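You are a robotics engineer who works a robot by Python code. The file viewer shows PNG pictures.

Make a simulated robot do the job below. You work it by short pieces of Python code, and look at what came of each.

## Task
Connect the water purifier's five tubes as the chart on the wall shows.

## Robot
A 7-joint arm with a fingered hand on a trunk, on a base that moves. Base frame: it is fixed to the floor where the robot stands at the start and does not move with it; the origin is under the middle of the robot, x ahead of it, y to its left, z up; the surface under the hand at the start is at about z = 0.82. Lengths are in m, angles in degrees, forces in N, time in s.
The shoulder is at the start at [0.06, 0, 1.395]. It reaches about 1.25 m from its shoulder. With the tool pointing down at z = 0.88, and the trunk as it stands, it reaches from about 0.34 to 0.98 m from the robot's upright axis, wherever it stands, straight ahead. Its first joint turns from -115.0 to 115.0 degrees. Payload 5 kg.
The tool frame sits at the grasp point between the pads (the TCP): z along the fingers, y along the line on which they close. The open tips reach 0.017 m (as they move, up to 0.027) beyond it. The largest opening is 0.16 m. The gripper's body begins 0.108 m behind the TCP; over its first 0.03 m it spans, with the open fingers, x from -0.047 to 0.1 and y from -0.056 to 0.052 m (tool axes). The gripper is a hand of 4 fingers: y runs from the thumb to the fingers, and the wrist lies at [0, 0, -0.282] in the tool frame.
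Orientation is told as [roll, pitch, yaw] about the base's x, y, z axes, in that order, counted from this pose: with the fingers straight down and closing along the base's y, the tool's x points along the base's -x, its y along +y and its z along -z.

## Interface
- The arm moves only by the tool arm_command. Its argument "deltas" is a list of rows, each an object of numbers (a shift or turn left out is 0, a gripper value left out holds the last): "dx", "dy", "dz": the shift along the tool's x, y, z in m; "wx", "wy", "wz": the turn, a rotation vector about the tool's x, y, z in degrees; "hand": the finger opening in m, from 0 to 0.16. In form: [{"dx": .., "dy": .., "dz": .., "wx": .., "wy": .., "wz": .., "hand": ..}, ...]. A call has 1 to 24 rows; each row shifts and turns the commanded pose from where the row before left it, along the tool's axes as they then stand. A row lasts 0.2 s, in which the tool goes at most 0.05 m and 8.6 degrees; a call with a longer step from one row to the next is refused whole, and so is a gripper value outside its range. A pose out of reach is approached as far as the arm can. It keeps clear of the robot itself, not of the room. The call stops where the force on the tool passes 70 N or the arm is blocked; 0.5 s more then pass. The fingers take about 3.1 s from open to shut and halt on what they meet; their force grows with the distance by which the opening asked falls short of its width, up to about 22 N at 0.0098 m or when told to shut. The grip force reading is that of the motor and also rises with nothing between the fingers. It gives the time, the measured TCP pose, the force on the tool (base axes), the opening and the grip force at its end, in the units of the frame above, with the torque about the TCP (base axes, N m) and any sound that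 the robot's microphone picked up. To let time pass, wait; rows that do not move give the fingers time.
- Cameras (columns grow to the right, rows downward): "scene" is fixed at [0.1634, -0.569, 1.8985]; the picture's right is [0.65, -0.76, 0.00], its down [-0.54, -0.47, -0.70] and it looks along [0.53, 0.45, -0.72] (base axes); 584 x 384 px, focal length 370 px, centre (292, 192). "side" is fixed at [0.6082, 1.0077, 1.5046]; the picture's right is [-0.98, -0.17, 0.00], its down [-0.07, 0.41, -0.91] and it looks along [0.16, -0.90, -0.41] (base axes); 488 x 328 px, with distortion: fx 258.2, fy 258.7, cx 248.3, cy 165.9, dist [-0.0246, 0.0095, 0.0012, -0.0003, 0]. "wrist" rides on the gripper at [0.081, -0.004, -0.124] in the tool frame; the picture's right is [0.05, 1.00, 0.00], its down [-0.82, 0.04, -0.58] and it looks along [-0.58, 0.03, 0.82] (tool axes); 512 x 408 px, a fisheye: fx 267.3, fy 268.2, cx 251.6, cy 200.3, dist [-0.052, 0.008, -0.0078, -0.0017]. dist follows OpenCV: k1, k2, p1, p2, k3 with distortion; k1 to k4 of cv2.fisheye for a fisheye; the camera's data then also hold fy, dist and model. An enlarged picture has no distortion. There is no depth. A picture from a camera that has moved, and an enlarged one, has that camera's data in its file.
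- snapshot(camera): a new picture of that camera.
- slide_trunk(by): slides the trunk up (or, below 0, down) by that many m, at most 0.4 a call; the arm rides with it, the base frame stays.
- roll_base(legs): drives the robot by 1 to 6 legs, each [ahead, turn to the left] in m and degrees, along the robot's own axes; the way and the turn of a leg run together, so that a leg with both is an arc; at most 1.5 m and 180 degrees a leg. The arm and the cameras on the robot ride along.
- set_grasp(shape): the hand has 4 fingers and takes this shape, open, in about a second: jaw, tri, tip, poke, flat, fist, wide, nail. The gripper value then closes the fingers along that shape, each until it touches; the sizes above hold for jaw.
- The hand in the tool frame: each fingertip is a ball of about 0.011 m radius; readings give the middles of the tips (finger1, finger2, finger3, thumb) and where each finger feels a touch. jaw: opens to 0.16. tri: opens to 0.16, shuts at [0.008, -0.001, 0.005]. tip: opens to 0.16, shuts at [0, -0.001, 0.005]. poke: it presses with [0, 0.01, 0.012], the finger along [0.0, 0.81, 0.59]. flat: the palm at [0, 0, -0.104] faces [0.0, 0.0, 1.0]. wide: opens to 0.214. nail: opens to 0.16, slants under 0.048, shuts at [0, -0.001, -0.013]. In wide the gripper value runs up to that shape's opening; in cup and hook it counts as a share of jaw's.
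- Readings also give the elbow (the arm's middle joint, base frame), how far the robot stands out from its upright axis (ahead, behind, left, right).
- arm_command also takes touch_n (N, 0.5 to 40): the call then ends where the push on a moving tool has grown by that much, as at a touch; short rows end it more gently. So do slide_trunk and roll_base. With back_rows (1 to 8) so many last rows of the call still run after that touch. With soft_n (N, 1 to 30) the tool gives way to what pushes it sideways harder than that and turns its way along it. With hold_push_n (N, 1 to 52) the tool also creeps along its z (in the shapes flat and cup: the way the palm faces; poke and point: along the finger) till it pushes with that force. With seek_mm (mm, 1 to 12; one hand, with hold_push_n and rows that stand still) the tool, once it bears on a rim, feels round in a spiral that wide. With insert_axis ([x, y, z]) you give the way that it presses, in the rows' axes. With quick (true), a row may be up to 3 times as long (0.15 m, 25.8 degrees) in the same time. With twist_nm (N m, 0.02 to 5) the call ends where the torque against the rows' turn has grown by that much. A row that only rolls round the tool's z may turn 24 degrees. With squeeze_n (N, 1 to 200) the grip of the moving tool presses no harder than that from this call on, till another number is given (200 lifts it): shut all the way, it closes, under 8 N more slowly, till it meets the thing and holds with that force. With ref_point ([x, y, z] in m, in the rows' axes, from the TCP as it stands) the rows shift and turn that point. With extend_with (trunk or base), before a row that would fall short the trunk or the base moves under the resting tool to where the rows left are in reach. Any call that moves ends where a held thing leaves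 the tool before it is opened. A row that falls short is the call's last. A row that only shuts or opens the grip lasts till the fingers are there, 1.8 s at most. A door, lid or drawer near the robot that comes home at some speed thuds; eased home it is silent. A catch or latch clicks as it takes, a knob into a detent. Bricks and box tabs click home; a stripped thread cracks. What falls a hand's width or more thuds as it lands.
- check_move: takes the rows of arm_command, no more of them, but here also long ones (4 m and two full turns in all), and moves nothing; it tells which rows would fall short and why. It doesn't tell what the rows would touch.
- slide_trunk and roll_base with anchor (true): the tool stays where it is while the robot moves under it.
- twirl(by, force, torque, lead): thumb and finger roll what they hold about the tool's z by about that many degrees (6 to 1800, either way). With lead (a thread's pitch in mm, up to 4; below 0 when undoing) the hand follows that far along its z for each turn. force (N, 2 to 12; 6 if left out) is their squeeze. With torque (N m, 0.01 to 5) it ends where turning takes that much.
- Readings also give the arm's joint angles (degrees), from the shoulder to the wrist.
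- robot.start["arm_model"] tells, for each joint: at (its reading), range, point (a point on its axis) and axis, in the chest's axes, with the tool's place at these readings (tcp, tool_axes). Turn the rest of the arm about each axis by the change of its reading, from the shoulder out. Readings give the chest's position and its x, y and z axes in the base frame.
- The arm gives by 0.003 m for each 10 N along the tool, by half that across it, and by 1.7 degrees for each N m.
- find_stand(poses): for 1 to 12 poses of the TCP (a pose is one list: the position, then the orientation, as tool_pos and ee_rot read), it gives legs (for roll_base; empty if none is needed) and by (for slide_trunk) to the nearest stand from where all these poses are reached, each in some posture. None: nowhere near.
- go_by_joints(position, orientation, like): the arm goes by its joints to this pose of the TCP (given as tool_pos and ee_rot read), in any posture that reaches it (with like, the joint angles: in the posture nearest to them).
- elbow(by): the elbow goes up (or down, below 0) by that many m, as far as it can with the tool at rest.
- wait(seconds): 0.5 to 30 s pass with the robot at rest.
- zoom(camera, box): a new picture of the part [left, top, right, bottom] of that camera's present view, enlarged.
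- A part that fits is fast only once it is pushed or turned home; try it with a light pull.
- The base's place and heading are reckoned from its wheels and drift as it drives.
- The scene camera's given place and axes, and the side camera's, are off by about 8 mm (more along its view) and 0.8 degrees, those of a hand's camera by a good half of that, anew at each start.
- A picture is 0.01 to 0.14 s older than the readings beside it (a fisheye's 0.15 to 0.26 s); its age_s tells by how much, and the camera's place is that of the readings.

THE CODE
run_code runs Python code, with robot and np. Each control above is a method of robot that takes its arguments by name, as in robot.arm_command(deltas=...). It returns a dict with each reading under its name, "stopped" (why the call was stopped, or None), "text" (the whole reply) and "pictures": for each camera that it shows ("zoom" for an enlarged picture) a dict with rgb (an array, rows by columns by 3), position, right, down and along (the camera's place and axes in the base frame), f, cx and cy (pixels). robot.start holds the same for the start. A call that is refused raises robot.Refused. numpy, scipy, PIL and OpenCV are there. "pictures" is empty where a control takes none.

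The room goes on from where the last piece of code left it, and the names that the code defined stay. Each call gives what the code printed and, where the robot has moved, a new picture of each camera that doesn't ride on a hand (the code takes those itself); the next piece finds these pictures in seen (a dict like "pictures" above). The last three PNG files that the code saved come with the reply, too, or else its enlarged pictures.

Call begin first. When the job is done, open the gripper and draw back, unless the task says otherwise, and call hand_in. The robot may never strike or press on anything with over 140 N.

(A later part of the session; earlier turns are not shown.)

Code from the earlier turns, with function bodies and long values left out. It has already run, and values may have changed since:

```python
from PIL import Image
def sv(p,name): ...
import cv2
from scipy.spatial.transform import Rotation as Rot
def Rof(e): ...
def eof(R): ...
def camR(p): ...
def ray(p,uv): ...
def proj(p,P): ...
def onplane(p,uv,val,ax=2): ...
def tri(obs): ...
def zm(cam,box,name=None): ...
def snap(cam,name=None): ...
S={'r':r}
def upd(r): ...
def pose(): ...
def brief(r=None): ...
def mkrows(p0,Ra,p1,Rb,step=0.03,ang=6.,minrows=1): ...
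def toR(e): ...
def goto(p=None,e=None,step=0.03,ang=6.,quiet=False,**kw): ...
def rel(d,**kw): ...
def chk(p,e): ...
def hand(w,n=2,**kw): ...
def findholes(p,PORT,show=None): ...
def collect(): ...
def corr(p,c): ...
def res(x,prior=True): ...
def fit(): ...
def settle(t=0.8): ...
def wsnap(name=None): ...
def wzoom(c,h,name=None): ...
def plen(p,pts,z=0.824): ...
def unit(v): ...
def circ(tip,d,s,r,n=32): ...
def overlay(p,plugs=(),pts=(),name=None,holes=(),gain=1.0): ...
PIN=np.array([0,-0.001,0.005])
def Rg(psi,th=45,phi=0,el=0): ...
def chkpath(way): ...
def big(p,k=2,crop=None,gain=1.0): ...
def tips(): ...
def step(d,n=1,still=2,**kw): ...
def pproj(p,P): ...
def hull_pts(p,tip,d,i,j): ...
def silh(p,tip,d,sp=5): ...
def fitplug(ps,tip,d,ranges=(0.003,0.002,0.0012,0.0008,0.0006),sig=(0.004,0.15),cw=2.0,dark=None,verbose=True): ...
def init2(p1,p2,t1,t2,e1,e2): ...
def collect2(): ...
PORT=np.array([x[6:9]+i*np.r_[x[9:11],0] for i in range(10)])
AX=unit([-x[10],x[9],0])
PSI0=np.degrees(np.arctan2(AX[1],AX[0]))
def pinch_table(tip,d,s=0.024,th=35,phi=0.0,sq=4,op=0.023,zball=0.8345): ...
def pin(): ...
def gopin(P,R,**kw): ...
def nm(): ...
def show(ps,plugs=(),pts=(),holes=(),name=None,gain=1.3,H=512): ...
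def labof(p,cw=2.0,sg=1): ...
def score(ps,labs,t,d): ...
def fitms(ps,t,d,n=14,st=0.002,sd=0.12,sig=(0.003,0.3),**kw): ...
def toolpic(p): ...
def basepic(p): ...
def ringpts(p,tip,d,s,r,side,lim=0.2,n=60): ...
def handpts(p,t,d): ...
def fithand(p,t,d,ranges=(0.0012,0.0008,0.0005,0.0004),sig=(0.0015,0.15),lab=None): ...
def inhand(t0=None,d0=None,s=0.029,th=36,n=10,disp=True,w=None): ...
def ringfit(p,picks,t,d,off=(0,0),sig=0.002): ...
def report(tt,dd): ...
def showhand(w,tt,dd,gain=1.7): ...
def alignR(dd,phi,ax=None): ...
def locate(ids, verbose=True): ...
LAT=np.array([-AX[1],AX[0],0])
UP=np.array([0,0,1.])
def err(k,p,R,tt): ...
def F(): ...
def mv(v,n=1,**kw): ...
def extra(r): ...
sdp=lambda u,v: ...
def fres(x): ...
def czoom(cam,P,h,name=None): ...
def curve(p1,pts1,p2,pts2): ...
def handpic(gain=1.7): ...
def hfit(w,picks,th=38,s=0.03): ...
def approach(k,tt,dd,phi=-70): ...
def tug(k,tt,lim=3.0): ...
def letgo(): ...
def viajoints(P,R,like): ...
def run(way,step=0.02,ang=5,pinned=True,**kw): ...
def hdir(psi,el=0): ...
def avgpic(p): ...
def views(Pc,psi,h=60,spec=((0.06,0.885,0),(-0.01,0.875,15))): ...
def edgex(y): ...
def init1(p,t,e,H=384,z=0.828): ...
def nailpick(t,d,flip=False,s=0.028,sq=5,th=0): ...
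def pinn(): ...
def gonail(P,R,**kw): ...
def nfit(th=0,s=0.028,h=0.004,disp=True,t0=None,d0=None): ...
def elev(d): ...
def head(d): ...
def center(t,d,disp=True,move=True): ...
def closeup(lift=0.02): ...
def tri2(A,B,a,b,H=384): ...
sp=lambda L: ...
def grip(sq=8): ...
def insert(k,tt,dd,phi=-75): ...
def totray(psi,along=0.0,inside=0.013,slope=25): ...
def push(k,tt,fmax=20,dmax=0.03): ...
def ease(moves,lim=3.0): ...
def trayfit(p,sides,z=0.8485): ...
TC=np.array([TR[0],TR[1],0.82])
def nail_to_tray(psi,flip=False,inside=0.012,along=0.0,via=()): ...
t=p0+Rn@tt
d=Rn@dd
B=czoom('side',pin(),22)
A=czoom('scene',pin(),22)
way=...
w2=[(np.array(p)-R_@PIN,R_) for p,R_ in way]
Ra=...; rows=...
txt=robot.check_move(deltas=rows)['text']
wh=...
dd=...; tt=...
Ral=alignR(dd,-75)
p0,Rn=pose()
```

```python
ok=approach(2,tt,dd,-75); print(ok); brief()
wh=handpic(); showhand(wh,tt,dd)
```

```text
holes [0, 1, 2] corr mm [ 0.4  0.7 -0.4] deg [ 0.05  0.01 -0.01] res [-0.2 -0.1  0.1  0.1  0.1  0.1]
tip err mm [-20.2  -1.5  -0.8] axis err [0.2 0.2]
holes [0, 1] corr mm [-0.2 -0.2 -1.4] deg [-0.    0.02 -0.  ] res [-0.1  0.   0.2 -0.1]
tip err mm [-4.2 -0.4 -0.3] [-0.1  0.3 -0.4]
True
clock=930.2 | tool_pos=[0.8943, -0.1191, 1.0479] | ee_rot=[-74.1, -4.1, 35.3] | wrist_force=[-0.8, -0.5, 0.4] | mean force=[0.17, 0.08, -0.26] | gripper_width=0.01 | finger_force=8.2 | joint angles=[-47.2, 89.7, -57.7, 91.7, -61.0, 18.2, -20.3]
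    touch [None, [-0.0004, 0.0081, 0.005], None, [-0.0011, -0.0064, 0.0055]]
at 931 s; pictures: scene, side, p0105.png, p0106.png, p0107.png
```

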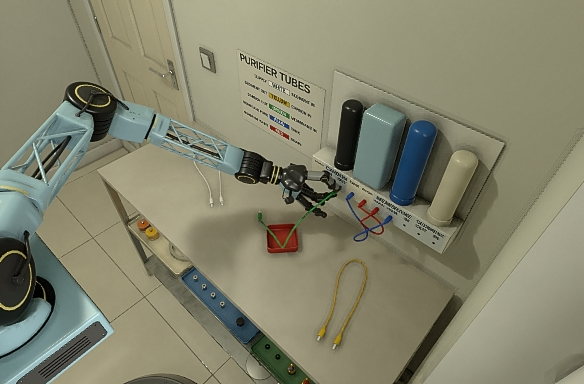

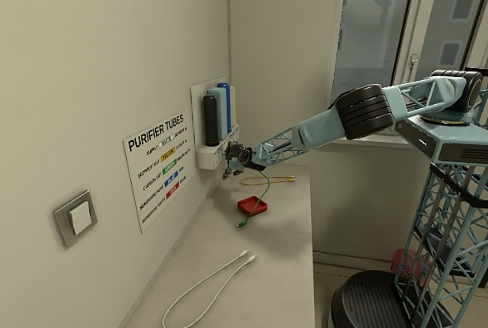

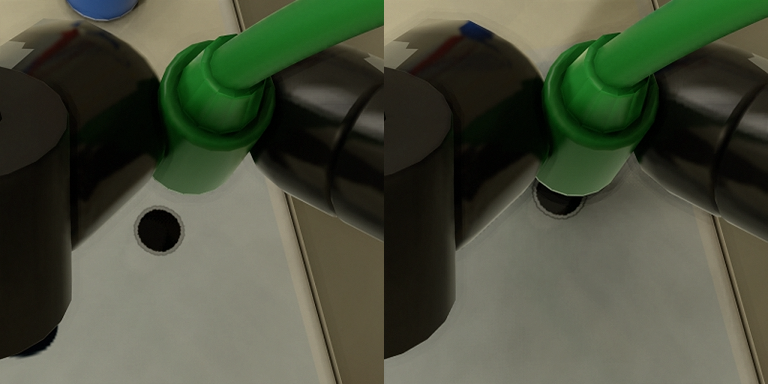

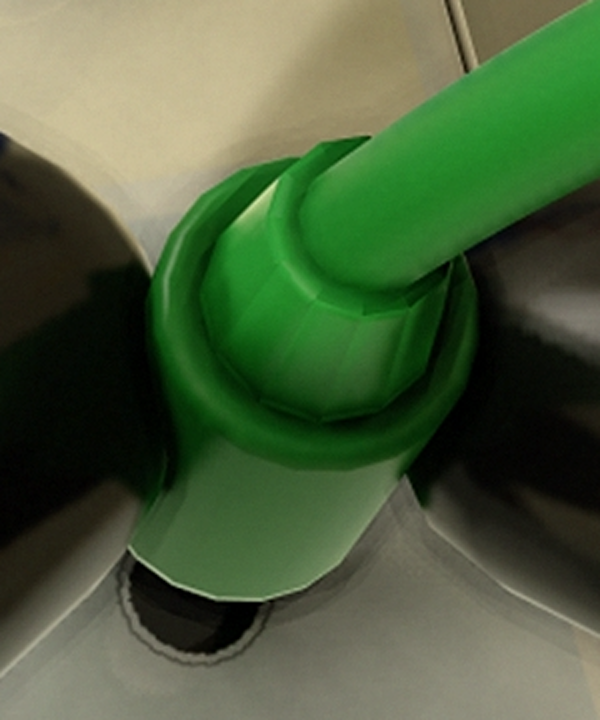

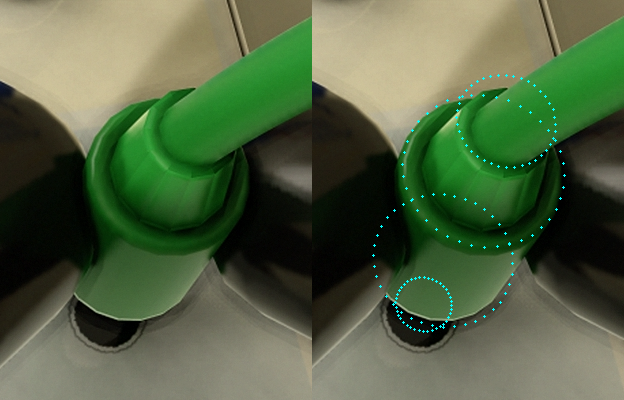

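```python
tt,dd=hfit(wh,{'front':[(130,548),(172,582),(217,598),(262,601),(305,590),(342,562)],'rear':[(147,315),(170,235),(225,178),(290,157),(200,418),(255,455),(325,470),(395,455),(478,330),(467,268)],'boot':[(269,215),(285,175),(322,143),(366,136),(279,258),(316,298),(362,314),(408,310),(445,283)]},40,0.027)
def realign(k,tt,dd,phi,gap=0.004):
    R=alignR(dd,phi); p,Rt=locate(range(k-4,k+5)); p0,Rn=pose()
    print('turn',np.round(Rot.from_matrix(R@Rn.T).as_rotvec(degrees=True),1))
    r=goto(PORT[k]-AX*gap-R@tt-(p-p0),R,step=0.004,ang=1.5,touch_n=4,quiet=True); settle(0.5)
    p,Rt=locate(range(k-4,k+5)); e=err(k,p,Rt,tt); print('tip err mm',np.round(e*1000,1),np.round(F(),1))
    mv([0,-e[1],-e[2]],still=3); S['depth']=e[0]
realign(2,tt,dd,-75)
wh=handpic(); showhand(wh,tt,dd)
```

```text
rms px 1.958538163059508
tip [-0.0206 -0.0041  0.022 ] theta 39.3 yaw -7.1 s 0.0269 off [0.     0.0002 0.0001]
holes [0, 1] corr mm [ 0.1  0.3 -2.1] deg [ 0.01  0.02 -0.01] res [-0.2 -0.1  0.3  0.1]
turn [0.1 0.1 2.7]
holes [0, 1] corr mm [-0.2 -0.1  0.1] deg [-0.01 -0.    0.02] res [ 0.1  0.1 -0.1 -0.1]
tip err mm [-4.3  0.4  0.9] [-0.1  0.2 -0.2]
at 941 s; pictures: scene, side, p0108.png, p0109.png, p0110.png
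```

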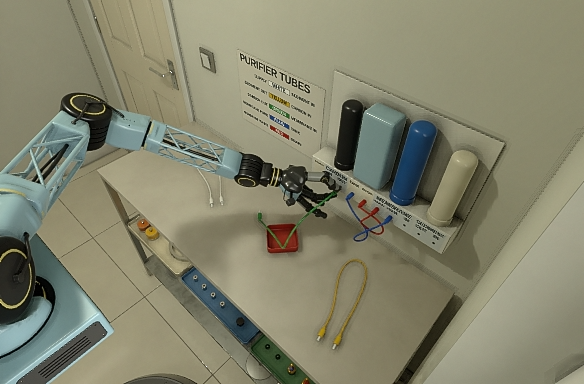

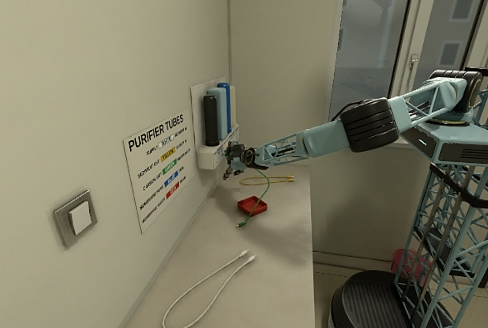

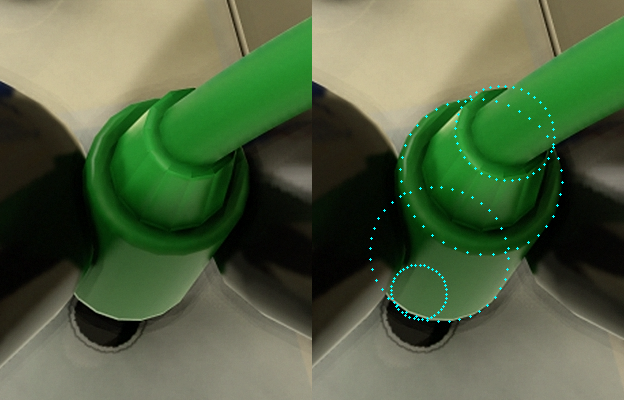

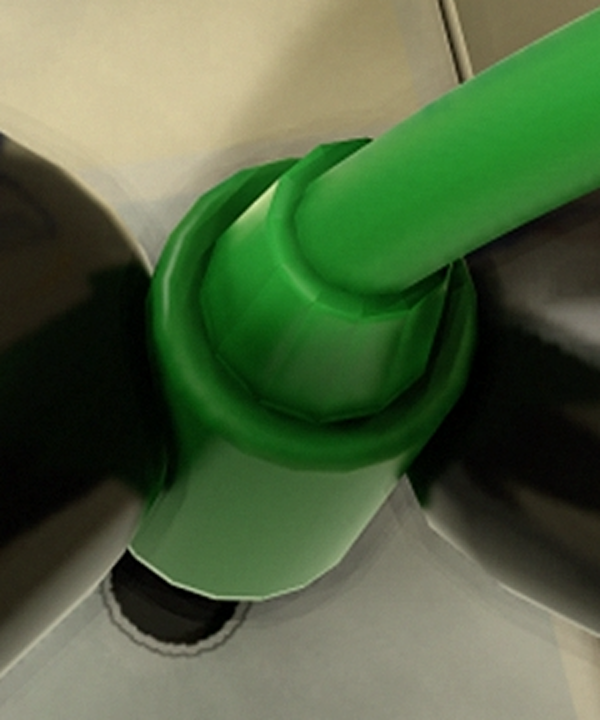

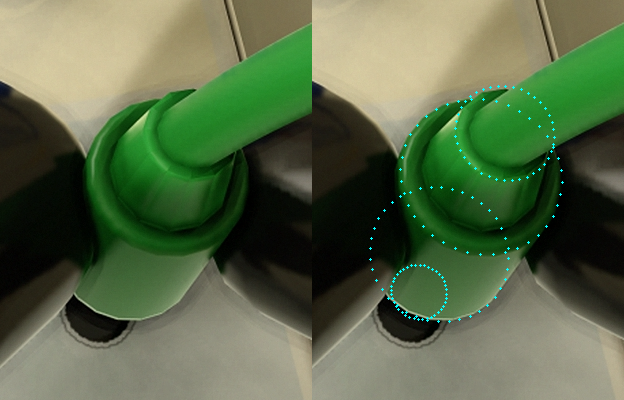

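```python
hand(0.0,1,squeeze_n=15)
ok=push(2,tt,fmax=9,dmax=0.0095); brief()
wh=handpic(); show([czoom('side',pin(),14),czoom('scene',pin(),20)],[(PORT[2]+AX*0.009,AX)],H=384)
```

```text
cmd -2.3 depth -2.0 [-0.7  0.2  0.1] 
cmd -0.3 depth -0.6 [-5.   0.5  0.1] 
cmd 1.7 depth -0.3 [-8.5  0.7  0.2] 
blocked early
clock=947.3 | tool_pos=[0.8977, -0.1204, 1.0464] | ee_rot=[-74.0, -3.8, 37.8] | wrist_force=[-8.1, 0.9, 0.2] | mean force=[-8.53, 1.19, -0.17] | gripper_width=0.0102 | finger_force=14.9 | joint angles=[-48.9, 92.8, -61.2, 92.8, -62.7, 13.5, -16.5]
    touch [None, [0.0005, 0.008, 0.0056], None, [-0.0006, -0.0067, 0.0047]]
at 947 s; pictures: scene, side, p0111.png, p0112.png
```

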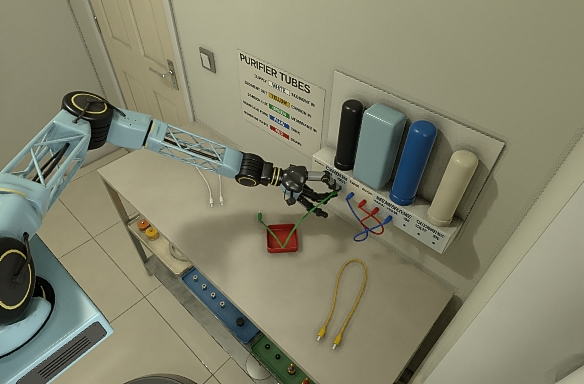

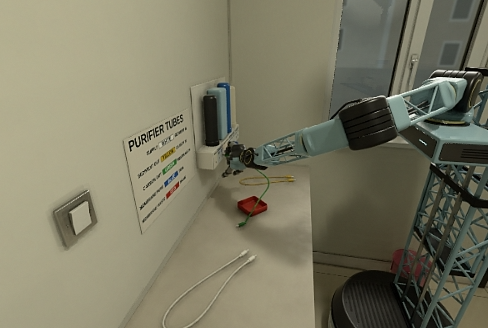

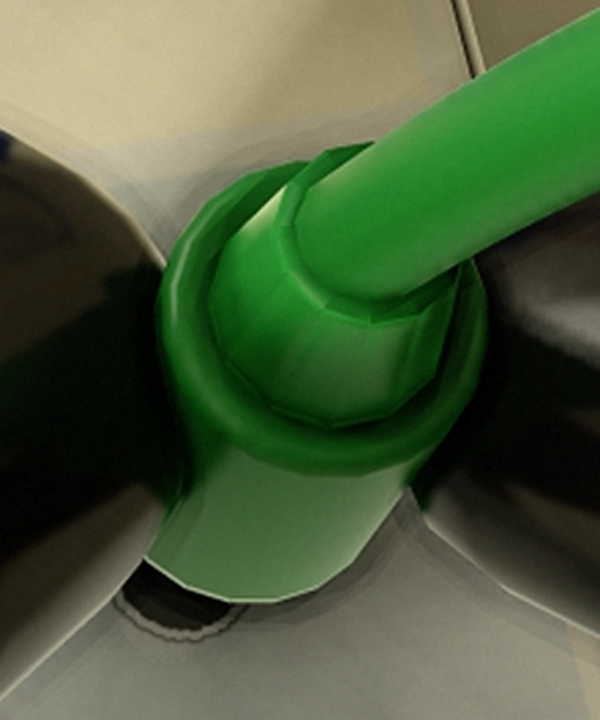

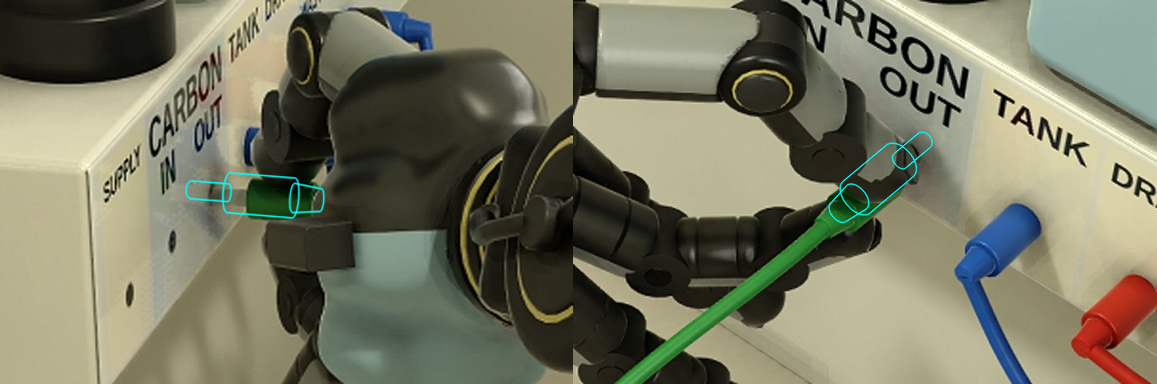

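```python
mv([-0.006,0,0],n=2,still=3); hand(0.0,1,squeeze_n=8); brief()
wh=handpic(); p,Rt=locate(range(-2,7)); print(err(2,p,Rt,tt))
B=czoom('side',PORT[2]-AX*0.015,8)
im=np.clip(np.asarray(B['rgb'])*1.5,0,255).astype(np.uint8); print(im.shape)
Image.fromarray(cv2.resize(im,None,fx=900/im.shape[1],fy=900/im.shape[1],interpolation=cv2.INTER_CUBIC)).save(nm())
show([B],[(p+Rt@tt,Rt@dd)],[PORT[2]],H=600)
```

```text
clock=949.2 | tool_pos=[0.8945, -0.1198, 1.0441] | ee_rot=[-74.0, -3.9, 37.8] | wrist_force=[0.2, -0.1, 0.2] | mean force=[-0.17, 0.22, -0.52] | gripper_width=0.0098 | finger_force=9.2 | joint angles=[-49.5, 93.3, -61.7, 93.4, -62.7, 12.8, -15.7]
    touch [None, [0.0005, 0.0083, 0.0055], None, [0.0007, -0.0058, 0.005]]
holes [0, 1] corr mm [-0.4  0.7 -0. ] deg [ 0.02 -0.    0.04] res [-0.1  0.2  0.1 -0.1]
[-0.004  -0.0004 -0.0014]
(327, 488, 3)
at 950 s; pictures: scene, side, p0113.png, p0114.png, p0115.png
```

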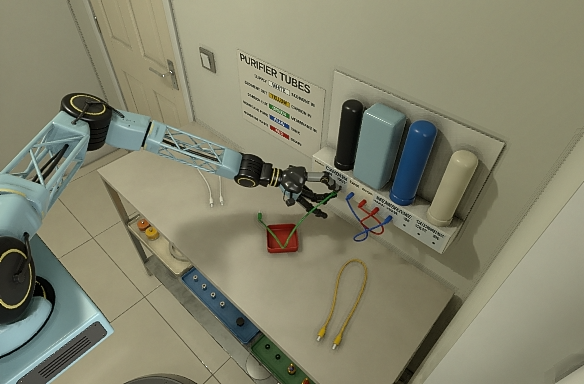

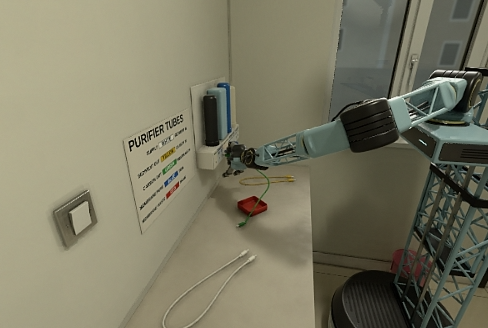

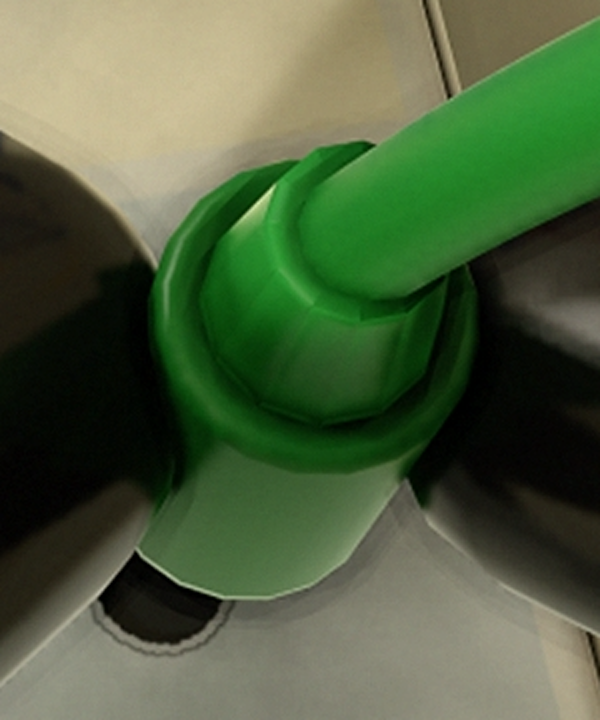

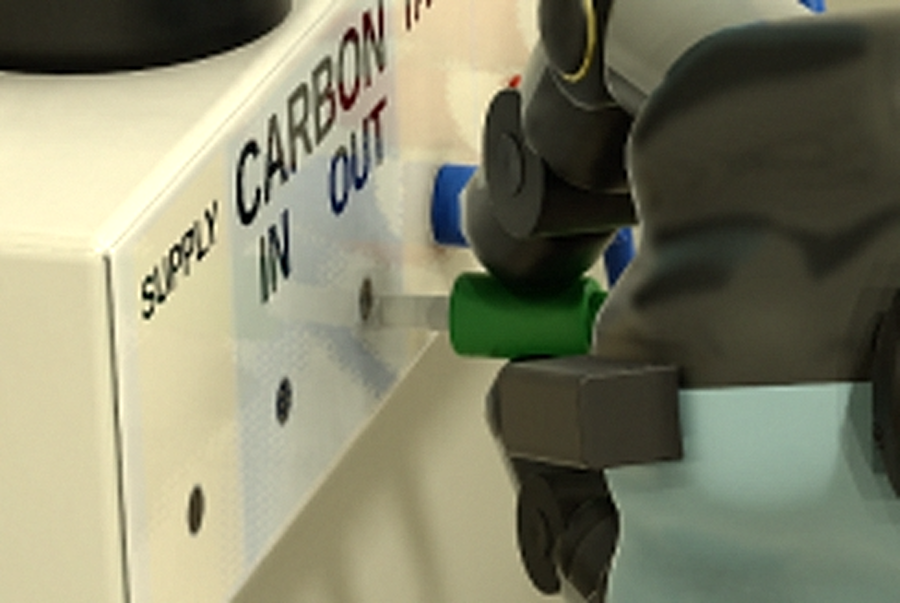

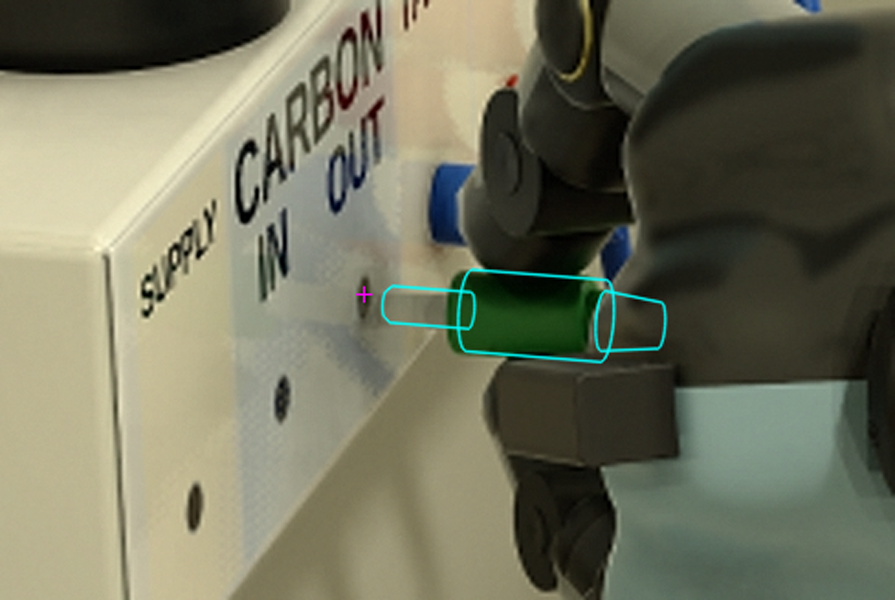

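```python
tt=tt+dd*0.002
mv([0,0.0003,0.0018],still=3)
p,Rt=locate(range(-2,7)); e=err(2,p,Rt,tt); print(e); S['depth']=e[0]
B=czoom('side',PORT[2]-AX*0.015,8)
hand(0.0,1,squeeze_n=15)
ok=push(2,tt,fmax=9,dmax=0.0095); brief()
wh=handpic(); show([B,czoom('side',PORT[2]-AX*0.015,8)],H=500)
```

```text
holes [0, 1] corr mm [ 0.5  0.4 -0.2] deg [ 0.01  0.   -0.03] res [-0.1 -0.3  0.1  0.3]
[-0.0023 -0.0001 -0.0006]
cmd -0.3 depth 1.1 [-0.2  0.2 -0.1] 
cmd 1.7 depth 1.4 [-2.8  0.1  0.5] 
cmd 3.7 depth 1.8 [-6.8  0.7  0.1] 
blocked early
clock=956.3 | tool_pos=[0.8978, -0.1196, 1.0468] | ee_rot=[-73.9, -4.0, 37.7] | wrist_force=[-6.2, 0.8, 0.1] | mean force=[-7.01, 0.98, -0.22] | gripper_width=0.0098 | finger_force=14.9 | joint angles=[-48.9, 92.7, -61.2, 92.8, -62.7, 13.5, -16.6]
    touch [None, [0.0014, 0.0075, 0.0054], None, [-0.0004, -0.0066, 0.0061]]
at 957 s; pictures: scene, side, p0116.png, p0117.png
```

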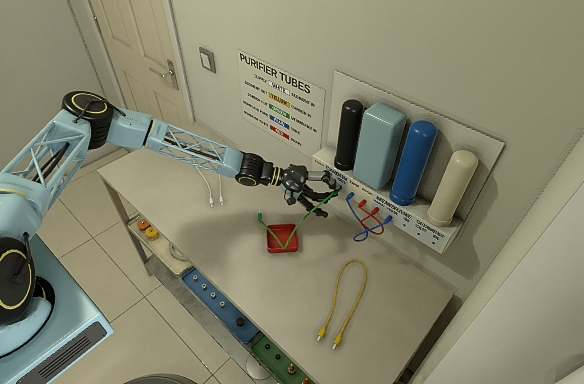

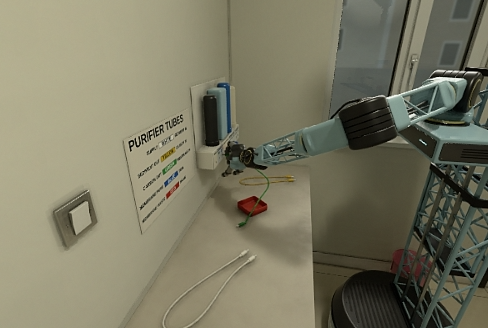

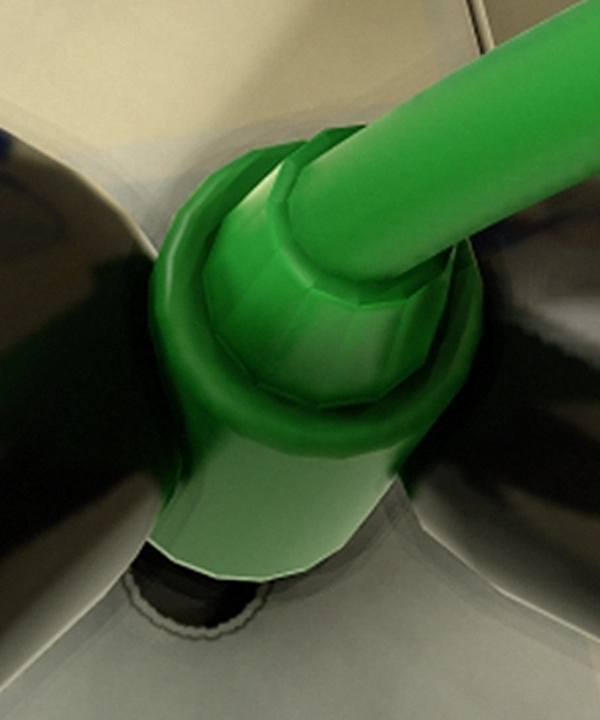

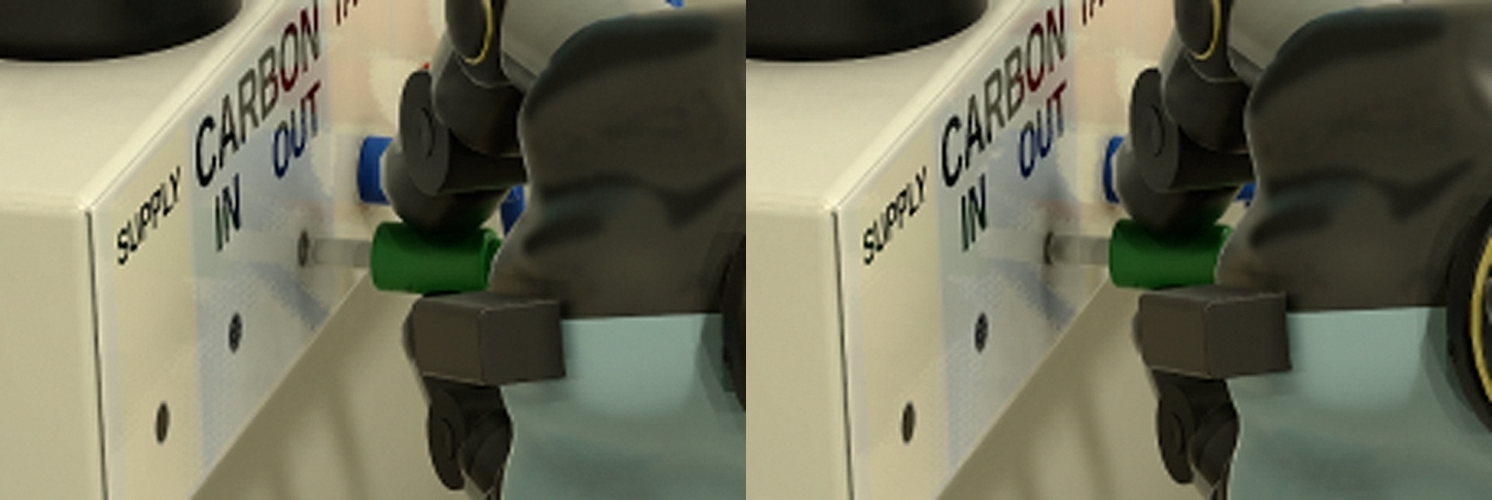

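```python
pk={'front':[(147,541),(185,566),(225,578),(265,581),(305,571),(337,548)],'rear':[(150,295),(173,216),(228,163),(295,142),(205,405),(260,442),(330,458),(400,442),(483,315),(470,245)],'boot':[(269,198),(285,160),(325,128),(366,125),(279,243),(316,285),(362,305),(408,298),(445,272)]}
tt2,dd2=hfit(wh,pk,40,0.028)
p,Rt=locate(range(-2,7)); print('err',err(2,p,Rt,tt2)*1000)
u=pproj(wh,tt2); print('tip px',(u-[110,60])*2, 'hole px',(pproj(wh,Rt.T@(PORT[2]-p))-[110,60])*2)
print('tip+1mm left px',(pproj(wh,tt2+Rt.T@LAT*0.001)-[110,60])*2,'tip+1mm up px',(pproj(wh,tt2+Rt.T@UP*0.001)-[110,60])*2)
```

```text
rms px 1.8640876041246996
tip [-0.0194 -0.0038  0.0227] theta 40.5 yaw -6.8 s 0.0264 off [0.0005 0.0003 0.0006]
holes [0, 1] corr mm [ 0.7  0.3 -1.1] deg [-0.12  0.02 -0.03] res [ 0.3 -0.5 -0.1  0.5]
err [-0.0916 -1.6872 -0.3011]
tip px [197.6897 522.4829] hole px [198.9602 552.7229]
tip+1mm left px [201.6983 539.5564] tip+1mm up px [180.2567 525.6233]
at 962 s; pictures: p0118.png
```

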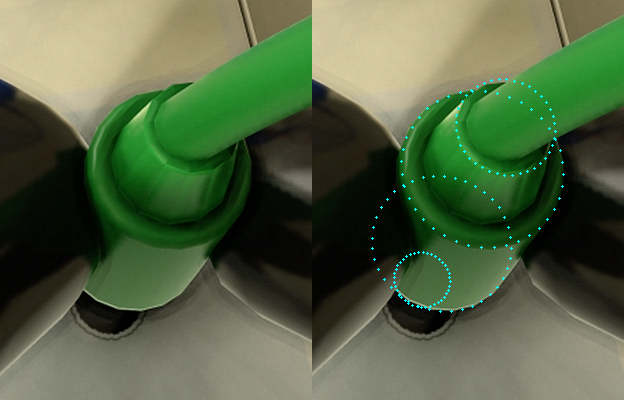

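```python
mv([-0.0055,0,0],n=2,still=2); hand(0.0,1,squeeze_n=10); mv([0,0.0015,0.0003],still=3); brief()
wh=handpic(); p,Rt=locate(range(-2,7)); print(err(2,p,Rt,tt2)*1000)
print('hole px',(pproj(wh,Rt.T@(PORT[2]-p))-[110,60])*2)
show([czoom('side',PORT[2]-AX*0.015,8)],H=400)
```

```text
clock=967.5 | tool_pos=[0.8997, -0.1177, 1.0461] | ee_rot=[-74.0, -4.0, 37.9] | wrist_force=[-0.4, 0.0, -0.8] | mean force=[0.05, 0.11, 0.09] | gripper_width=0.0 | finger_force=10.3 | joint angles=[-48.7, 92.5, -61.1, 92.5, -62.7, 13.8, -16.8]
holes [0, 1] corr mm [ 0.3 -0.  -0.8] deg [-0.05  0.01 -0.02] res [ 0.  -0.3  0.   0.2]
[ 1.3813 -0.0037 -0.6771]
hole px [189.5182 517.7157]
at 968 s; pictures: scene, side, p0119.png, p0120.png
```

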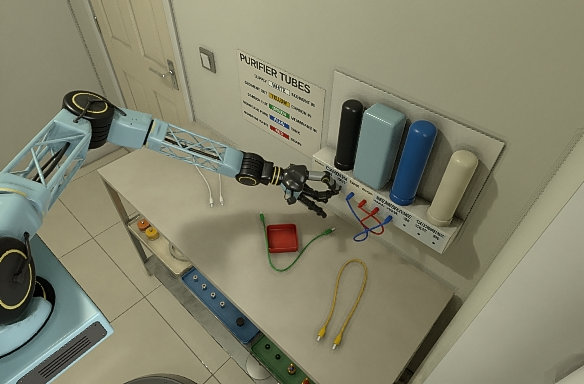

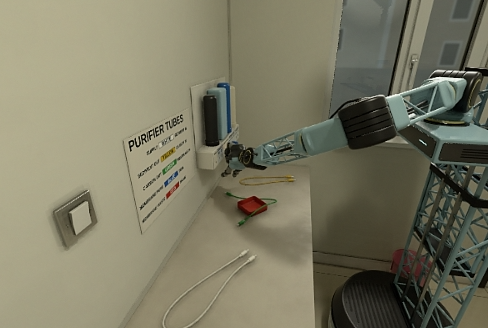

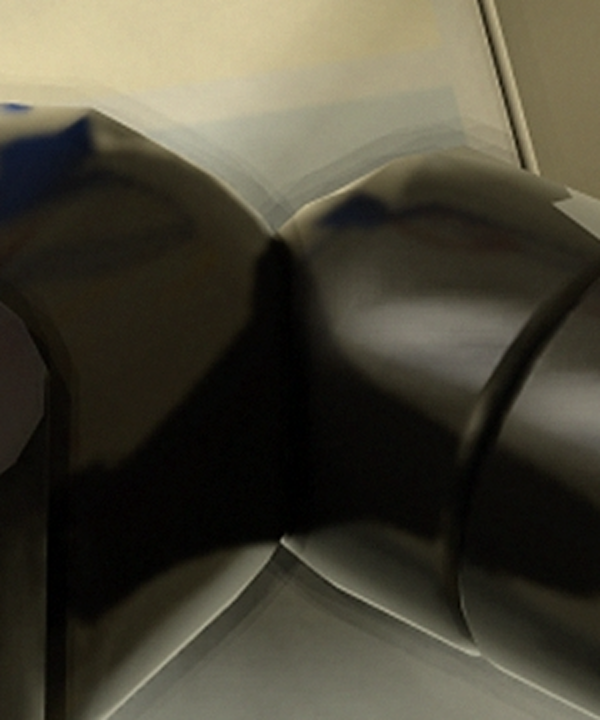

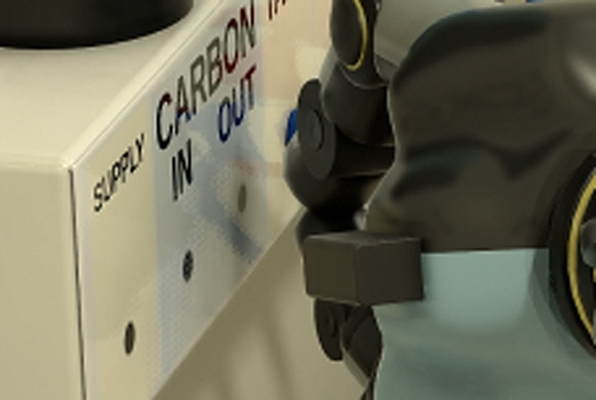

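```python
MISH=['green plug slipped out of the pinch at port 2 and fell ~22 cm onto the table']
step(-AX*0.02,n=2,still=2); hand(0.03,2); settle(0.6)
p,Rt=locate(range(-2,7))
wh=handpic()
print('hole px',(pproj(wh,Rt.T@(PORT[2]-p))-[110,60])*2)
run([(np.array([0.80,-0.06,1.03]),Rg(PSI0,41,-75)),(np.array([0.74,0.02,1.03]),Rg(-20,25,-30))],step=0.02)
settle(0.5)
A=czoom('scene',[0.78,-0.03,0.83],50); B=czoom('side',[0.78,-0.03,0.83],30); show([A,B],H=500)
```

```text
holes [0, 1, 2] corr mm [0.8 0.2 0.1] deg [-0. -0. -0.] res [-0.1 -0.1  0.  -0.1 -0.   0.2]
hole px [170.8739 607.6453]
clock=975.0 | tool_pos=[0.743, 0.022, 1.0336] | ee_rot=[-32.6, -21.6, -6.8] | wrist_force=[-0.9, 1.3, 1.1] | gripper_width=0.0295 | finger_force=0.1 | joint angles=[-38.1, 56.5, -27.9, 104.7, -37.2, 26.1, -20.7]
at 975 s; pictures: scene, side, p0121.png, p0122.png
```

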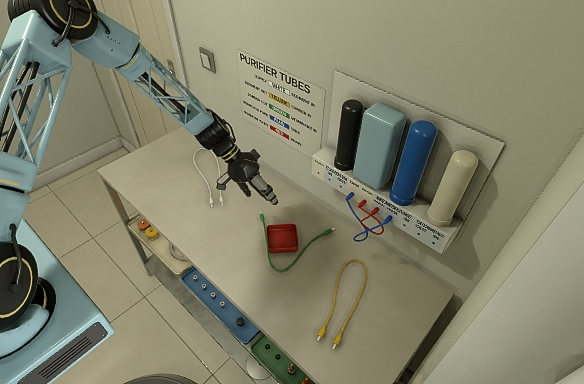

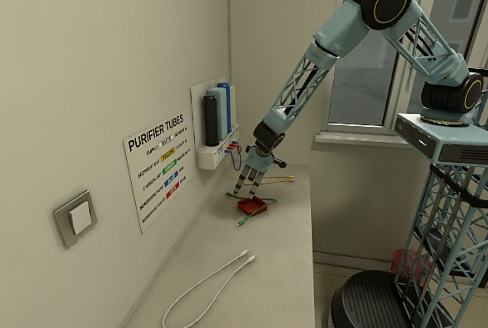

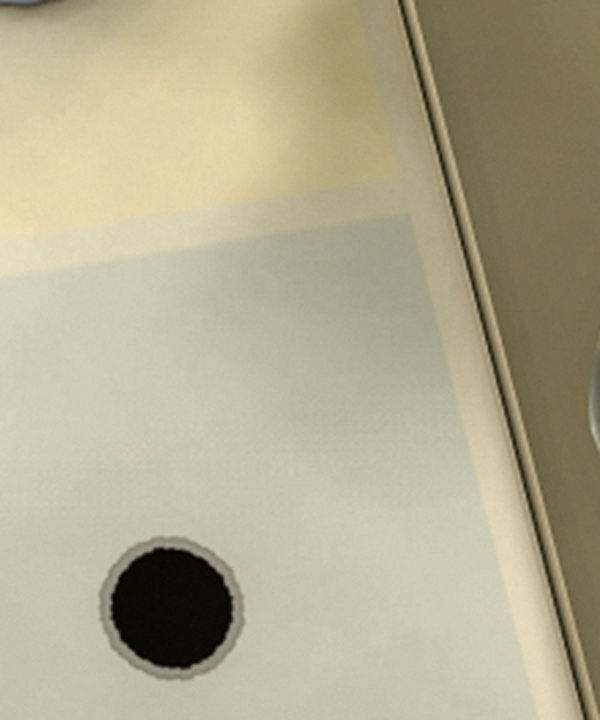

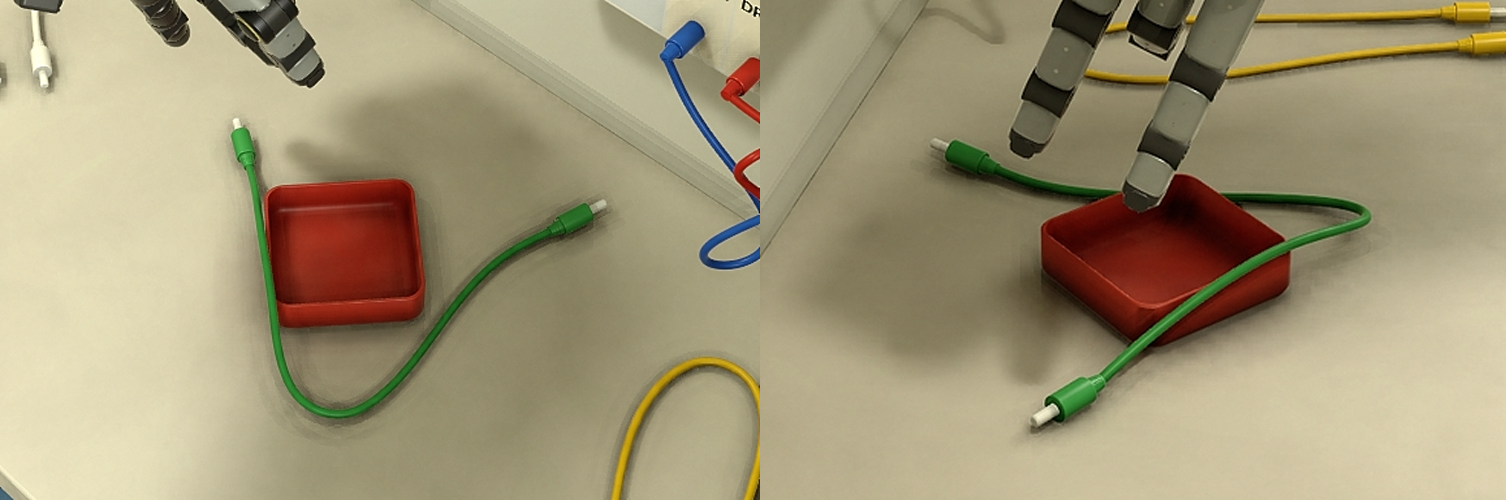

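```python
ka=A['rgb'].shape[0]/500; kb2=B['rgb'].shape[0]/500
t0,r1=tri2(A,B,(236,120),(1036,421),H=500); e0,r2=tri2(A,B,(249,167),(1104,379),H=500); print(t0,r1,e0,r2,np.linalg.norm(t0-e0))
d0=unit(t0-e0); print(head(d0),elev(d0))
t1,r1=tri2(A,B,(606,204),(932,143),H=500); e1,r2=tri2(A,B,(548,231),(999,170),H=500); print(t1,e1,r1,r2,head(t1-e1),elev(unit(t1-e1)))
run([(np.r_[((t0+e0)/2)[:2],0.95],Rg(20,0,0))],step=0.02)
V=views((t0+e0)/2,head(d0),55,spec=((0.05,0.895,0),(-0.01,0.89,12)))
t,d=fitms(V,t0,d0,n=10)
show(V+[B],[(t,d)],H=384); print(S['r']['elbow'])
```

```text
[0.8016 0.1363 0.8292] [0.0009, 0.0009] [0.7739 0.0957 0.8297] [0.0006, 0.0006] 0.049234018512724645
55.705501711806775 -0.5934889542527495
[ 0.9236 -0.1274  0.8307] [ 0.8769 -0.1091  0.8269] [0.0005, 0.0005] [0.0, 0.0] -21.3680118349302 4.290946242111462
clock=978.3 | tool_pos=[0.7865, 0.1183, 0.9561] | ee_rot=[0.1, 0.1, 19.7] | wrist_force=[-0.2, 0.3, -0.3] | gripper_width=0.0297 | finger_force=0.0 | joint angles=[3.9, 61.7, 19.5, 87.8, -30.2, 35.8, -78.9]
clock=980.4 | tool_pos=[0.8161, 0.1567, 0.8979] | ee_rot=[-0.3, -0.3, 55.7] | wrist_force=[-0.2, -0.2, -0.2] | gripper_width=0.0297 | finger_force=0.1 | joint angles=[4.3, 70.9, 25.9, 78.9, -40.9, 39.1, -107.3]
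clock=982.7 | tool_pos=[0.7804, 0.1074, 0.8956] | ee_rot=[0.2, -12.1, 55.8] | wrist_force=[-0.2, 0.3, 0.0] | gripper_width=0.0297 | finger_force=0.2 | joint angles=[14.8, 67.4, 27.3, 93.2, -43.5, 21.3, -110.0]
scores [np.float64(0.79), np.float64(0.79), np.float64(0.78), np.float64(0.78), np.float64(0.77)] tip [0.8036 0.1376 0.8272] d [ 0.567   0.8237 -0.0097] heading 55.5 elev -0.6
[0.5254, -0.0993, 1.5439]
at 983 s; pictures: scene, side, p0123.png
```

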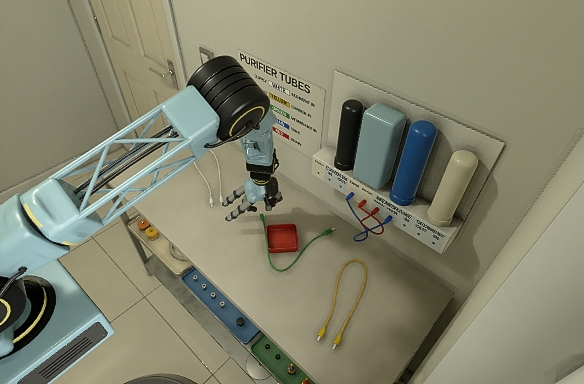

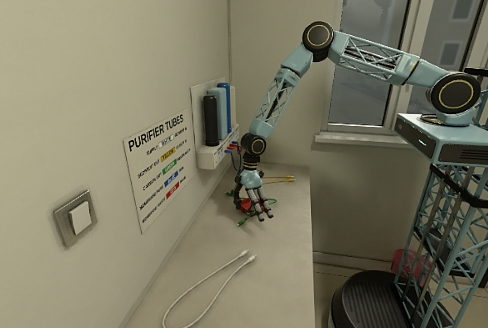

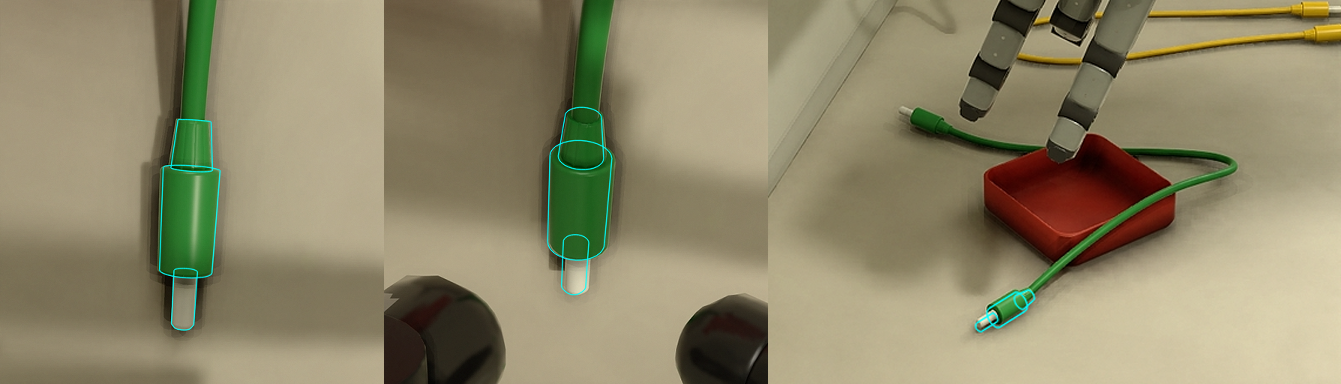

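```python
d=unit(d*[1,1,0])
nailpick(t,d,False,s=0.028,sq=5)
```

```text
clock=984.5 | tool_pos=[0.788, 0.1162, 0.8938] | ee_rot=[0.3, 0.3, 55.3] | wrist_force=[0.4, 0.1, -0.3] | gripper_width=0.0297 | finger_force=0.0 | joint angles=[7.2, 68.9, 24.6, 84.7, -41.6, 36.0, -107.4]
clock=990.4 | tool_pos=[0.786, 0.1161, 0.8502] | ee_rot=[-0.4, -0.1, 55.7] | wrist_force=[0.0, 0.8, -0.4] | gripper_width=0.0259 | finger_force=0.0 | joint angles=[5.9, 72.6, 22.7, 83.0, -43.1, 33.0, -106.6]
clock=994.3 | stopped=stopped in row 7: the force on the tool changed by as much as was asked; the commanded pose now lies on the row's line, as far along as the tool got | tool_pos=[0.7885, 0.115, 0.819] | ee_rot=[0.0, -0.1, 55.2] | wrist_force=[-0.1, 0.2, 0.4] | gripper_width=0.0262 | finger_force=0.0 | joint angles=[5.7, 75.9, 22.4, 80.1, -43.1, 32.6, -107.0]
    touch [None, None, None, [0.0, -0.0267, -0.0008]]
clock=995.0 | tool_pos=[0.7875, 0.116, 0.8183] | ee_rot=[0.0, -0.1, 55.2] | wrist_force=[0.1, -0.1, 1.6] | mean force=[0.36, -0.91, 1.96] | gripper_width=0.0262 | finger_force=0.1 | joint angles=[5.7, 75.9, 22.4, 80.1, -43.1, 32.5, -107.0]
    touch [None, [0.0003, 0.0178, -0.0012], None, [-0.0001, -0.0249, -0.001]]
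[[0.669  0.1611 0.8311]
 [0.7685 0.1288 0.8296]
 [0.7046 0.2099 0.831 ]
 [0.8082 0.102  0.8321]]
clock=996.6 | tool_pos=[0.7858, 0.1171, 0.82] | ee_rot=[0.9, -0.2, 55.3] | wrist_force=[-1.7, 0.5, 4.1] | mean force=[-2.17, 1.04, 3.73] | gripper_width=0.0099 | finger_force=4.7 | joint angles=[6.3, 76.2, 23.3, 79.8, -42.6, 33.3, -108.0]
    touch [[0.0295, 0.1158, 0.0014], [-0.0003, 0.0061, -0.01], [-0.0299, 0.1169, 0.0015], [-0.0004, -0.0092, -0.011]]
[[0.0297, 0.1153, -0.008], [-0.0004, 0.0135, -0.0113], [-0.0306, 0.1157, -0.0074], [-0.0002, -0.0189, -0.0132]]
at 997 s; pictures: scene, side, p0124.png
```

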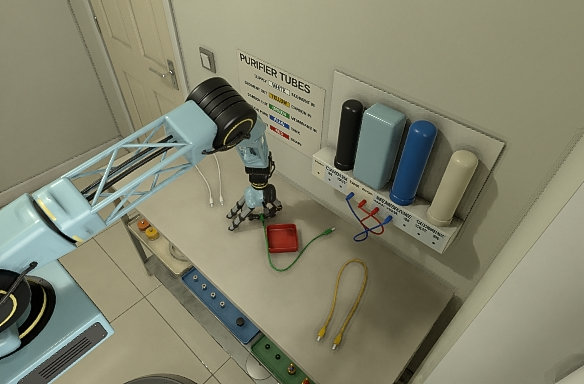

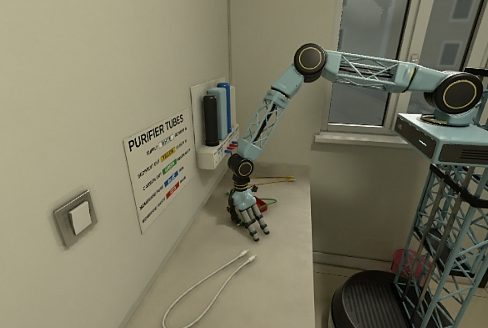

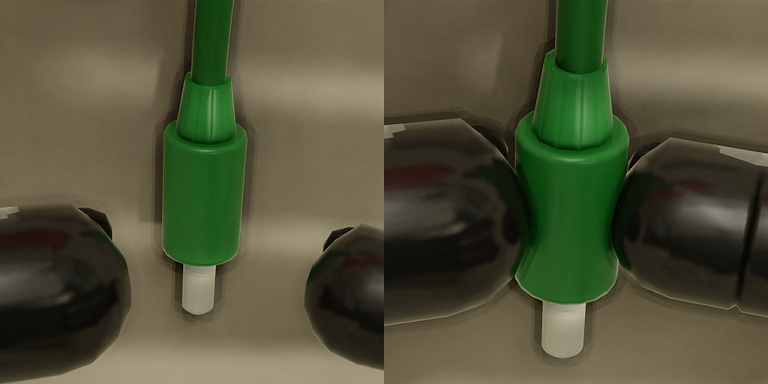

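```python
ok=nail_to_tray(45.6,False,inside=0.012,along=0.0); print(ok)
w=avgpic(wzoom(TC+[-0.01,-0.01,0.03] if len(TC)==3 else TC,60)); print(TC)
A=czoom('scene',[0.74,-0.04,0.85],40); B=czoom('side',[0.745,-0.03,0.85],20); show([w,B],H=384); show([A],H=500)
```

```text
0.008 8.0 [[0.0298, 0.0996, 0.0115], [-0.0004, 0.0053, -0.0101], [-0.0299, 0.1022, 0.0124], [-0.0005, -0.0086, -0.0122]]
clock=1003.3 | tool_pos=[0.7415, -0.0268, 0.8632] | ee_rot=[0.0, 0.1, 45.4] | wrist_force=[0.7, -0.7, -0.2] | gripper_width=0.008 | finger_force=8.0 | joint angles=[16.3, 67.5, 19.2, 93.1, -42.3, 27.0, -105.1]
    touch [None, [-0.0004, 0.0048, -0.0101], None, [-0.0005, -0.0093, -0.0108]]
clock=1004.6 | tool_pos=[0.7434, -0.0274, 0.8497] | ee_rot=[0.0, 0.2, 45.4] | wrist_force=[0.9, 1.1, -0.7] | gripper_width=0.008 | finger_force=8.0 | joint angles=[16.0, 69.0, 18.9, 91.7, -42.5, 26.8, -105.2]
    touch [None, [0.0001, 0.0041, -0.0103], None, [0.0003, -0.009, -0.0103]]
True
[ 0.7581 -0.014   0.82  ]
at 1015 s; pictures: scene, side, p0125.png, p0126.png
```

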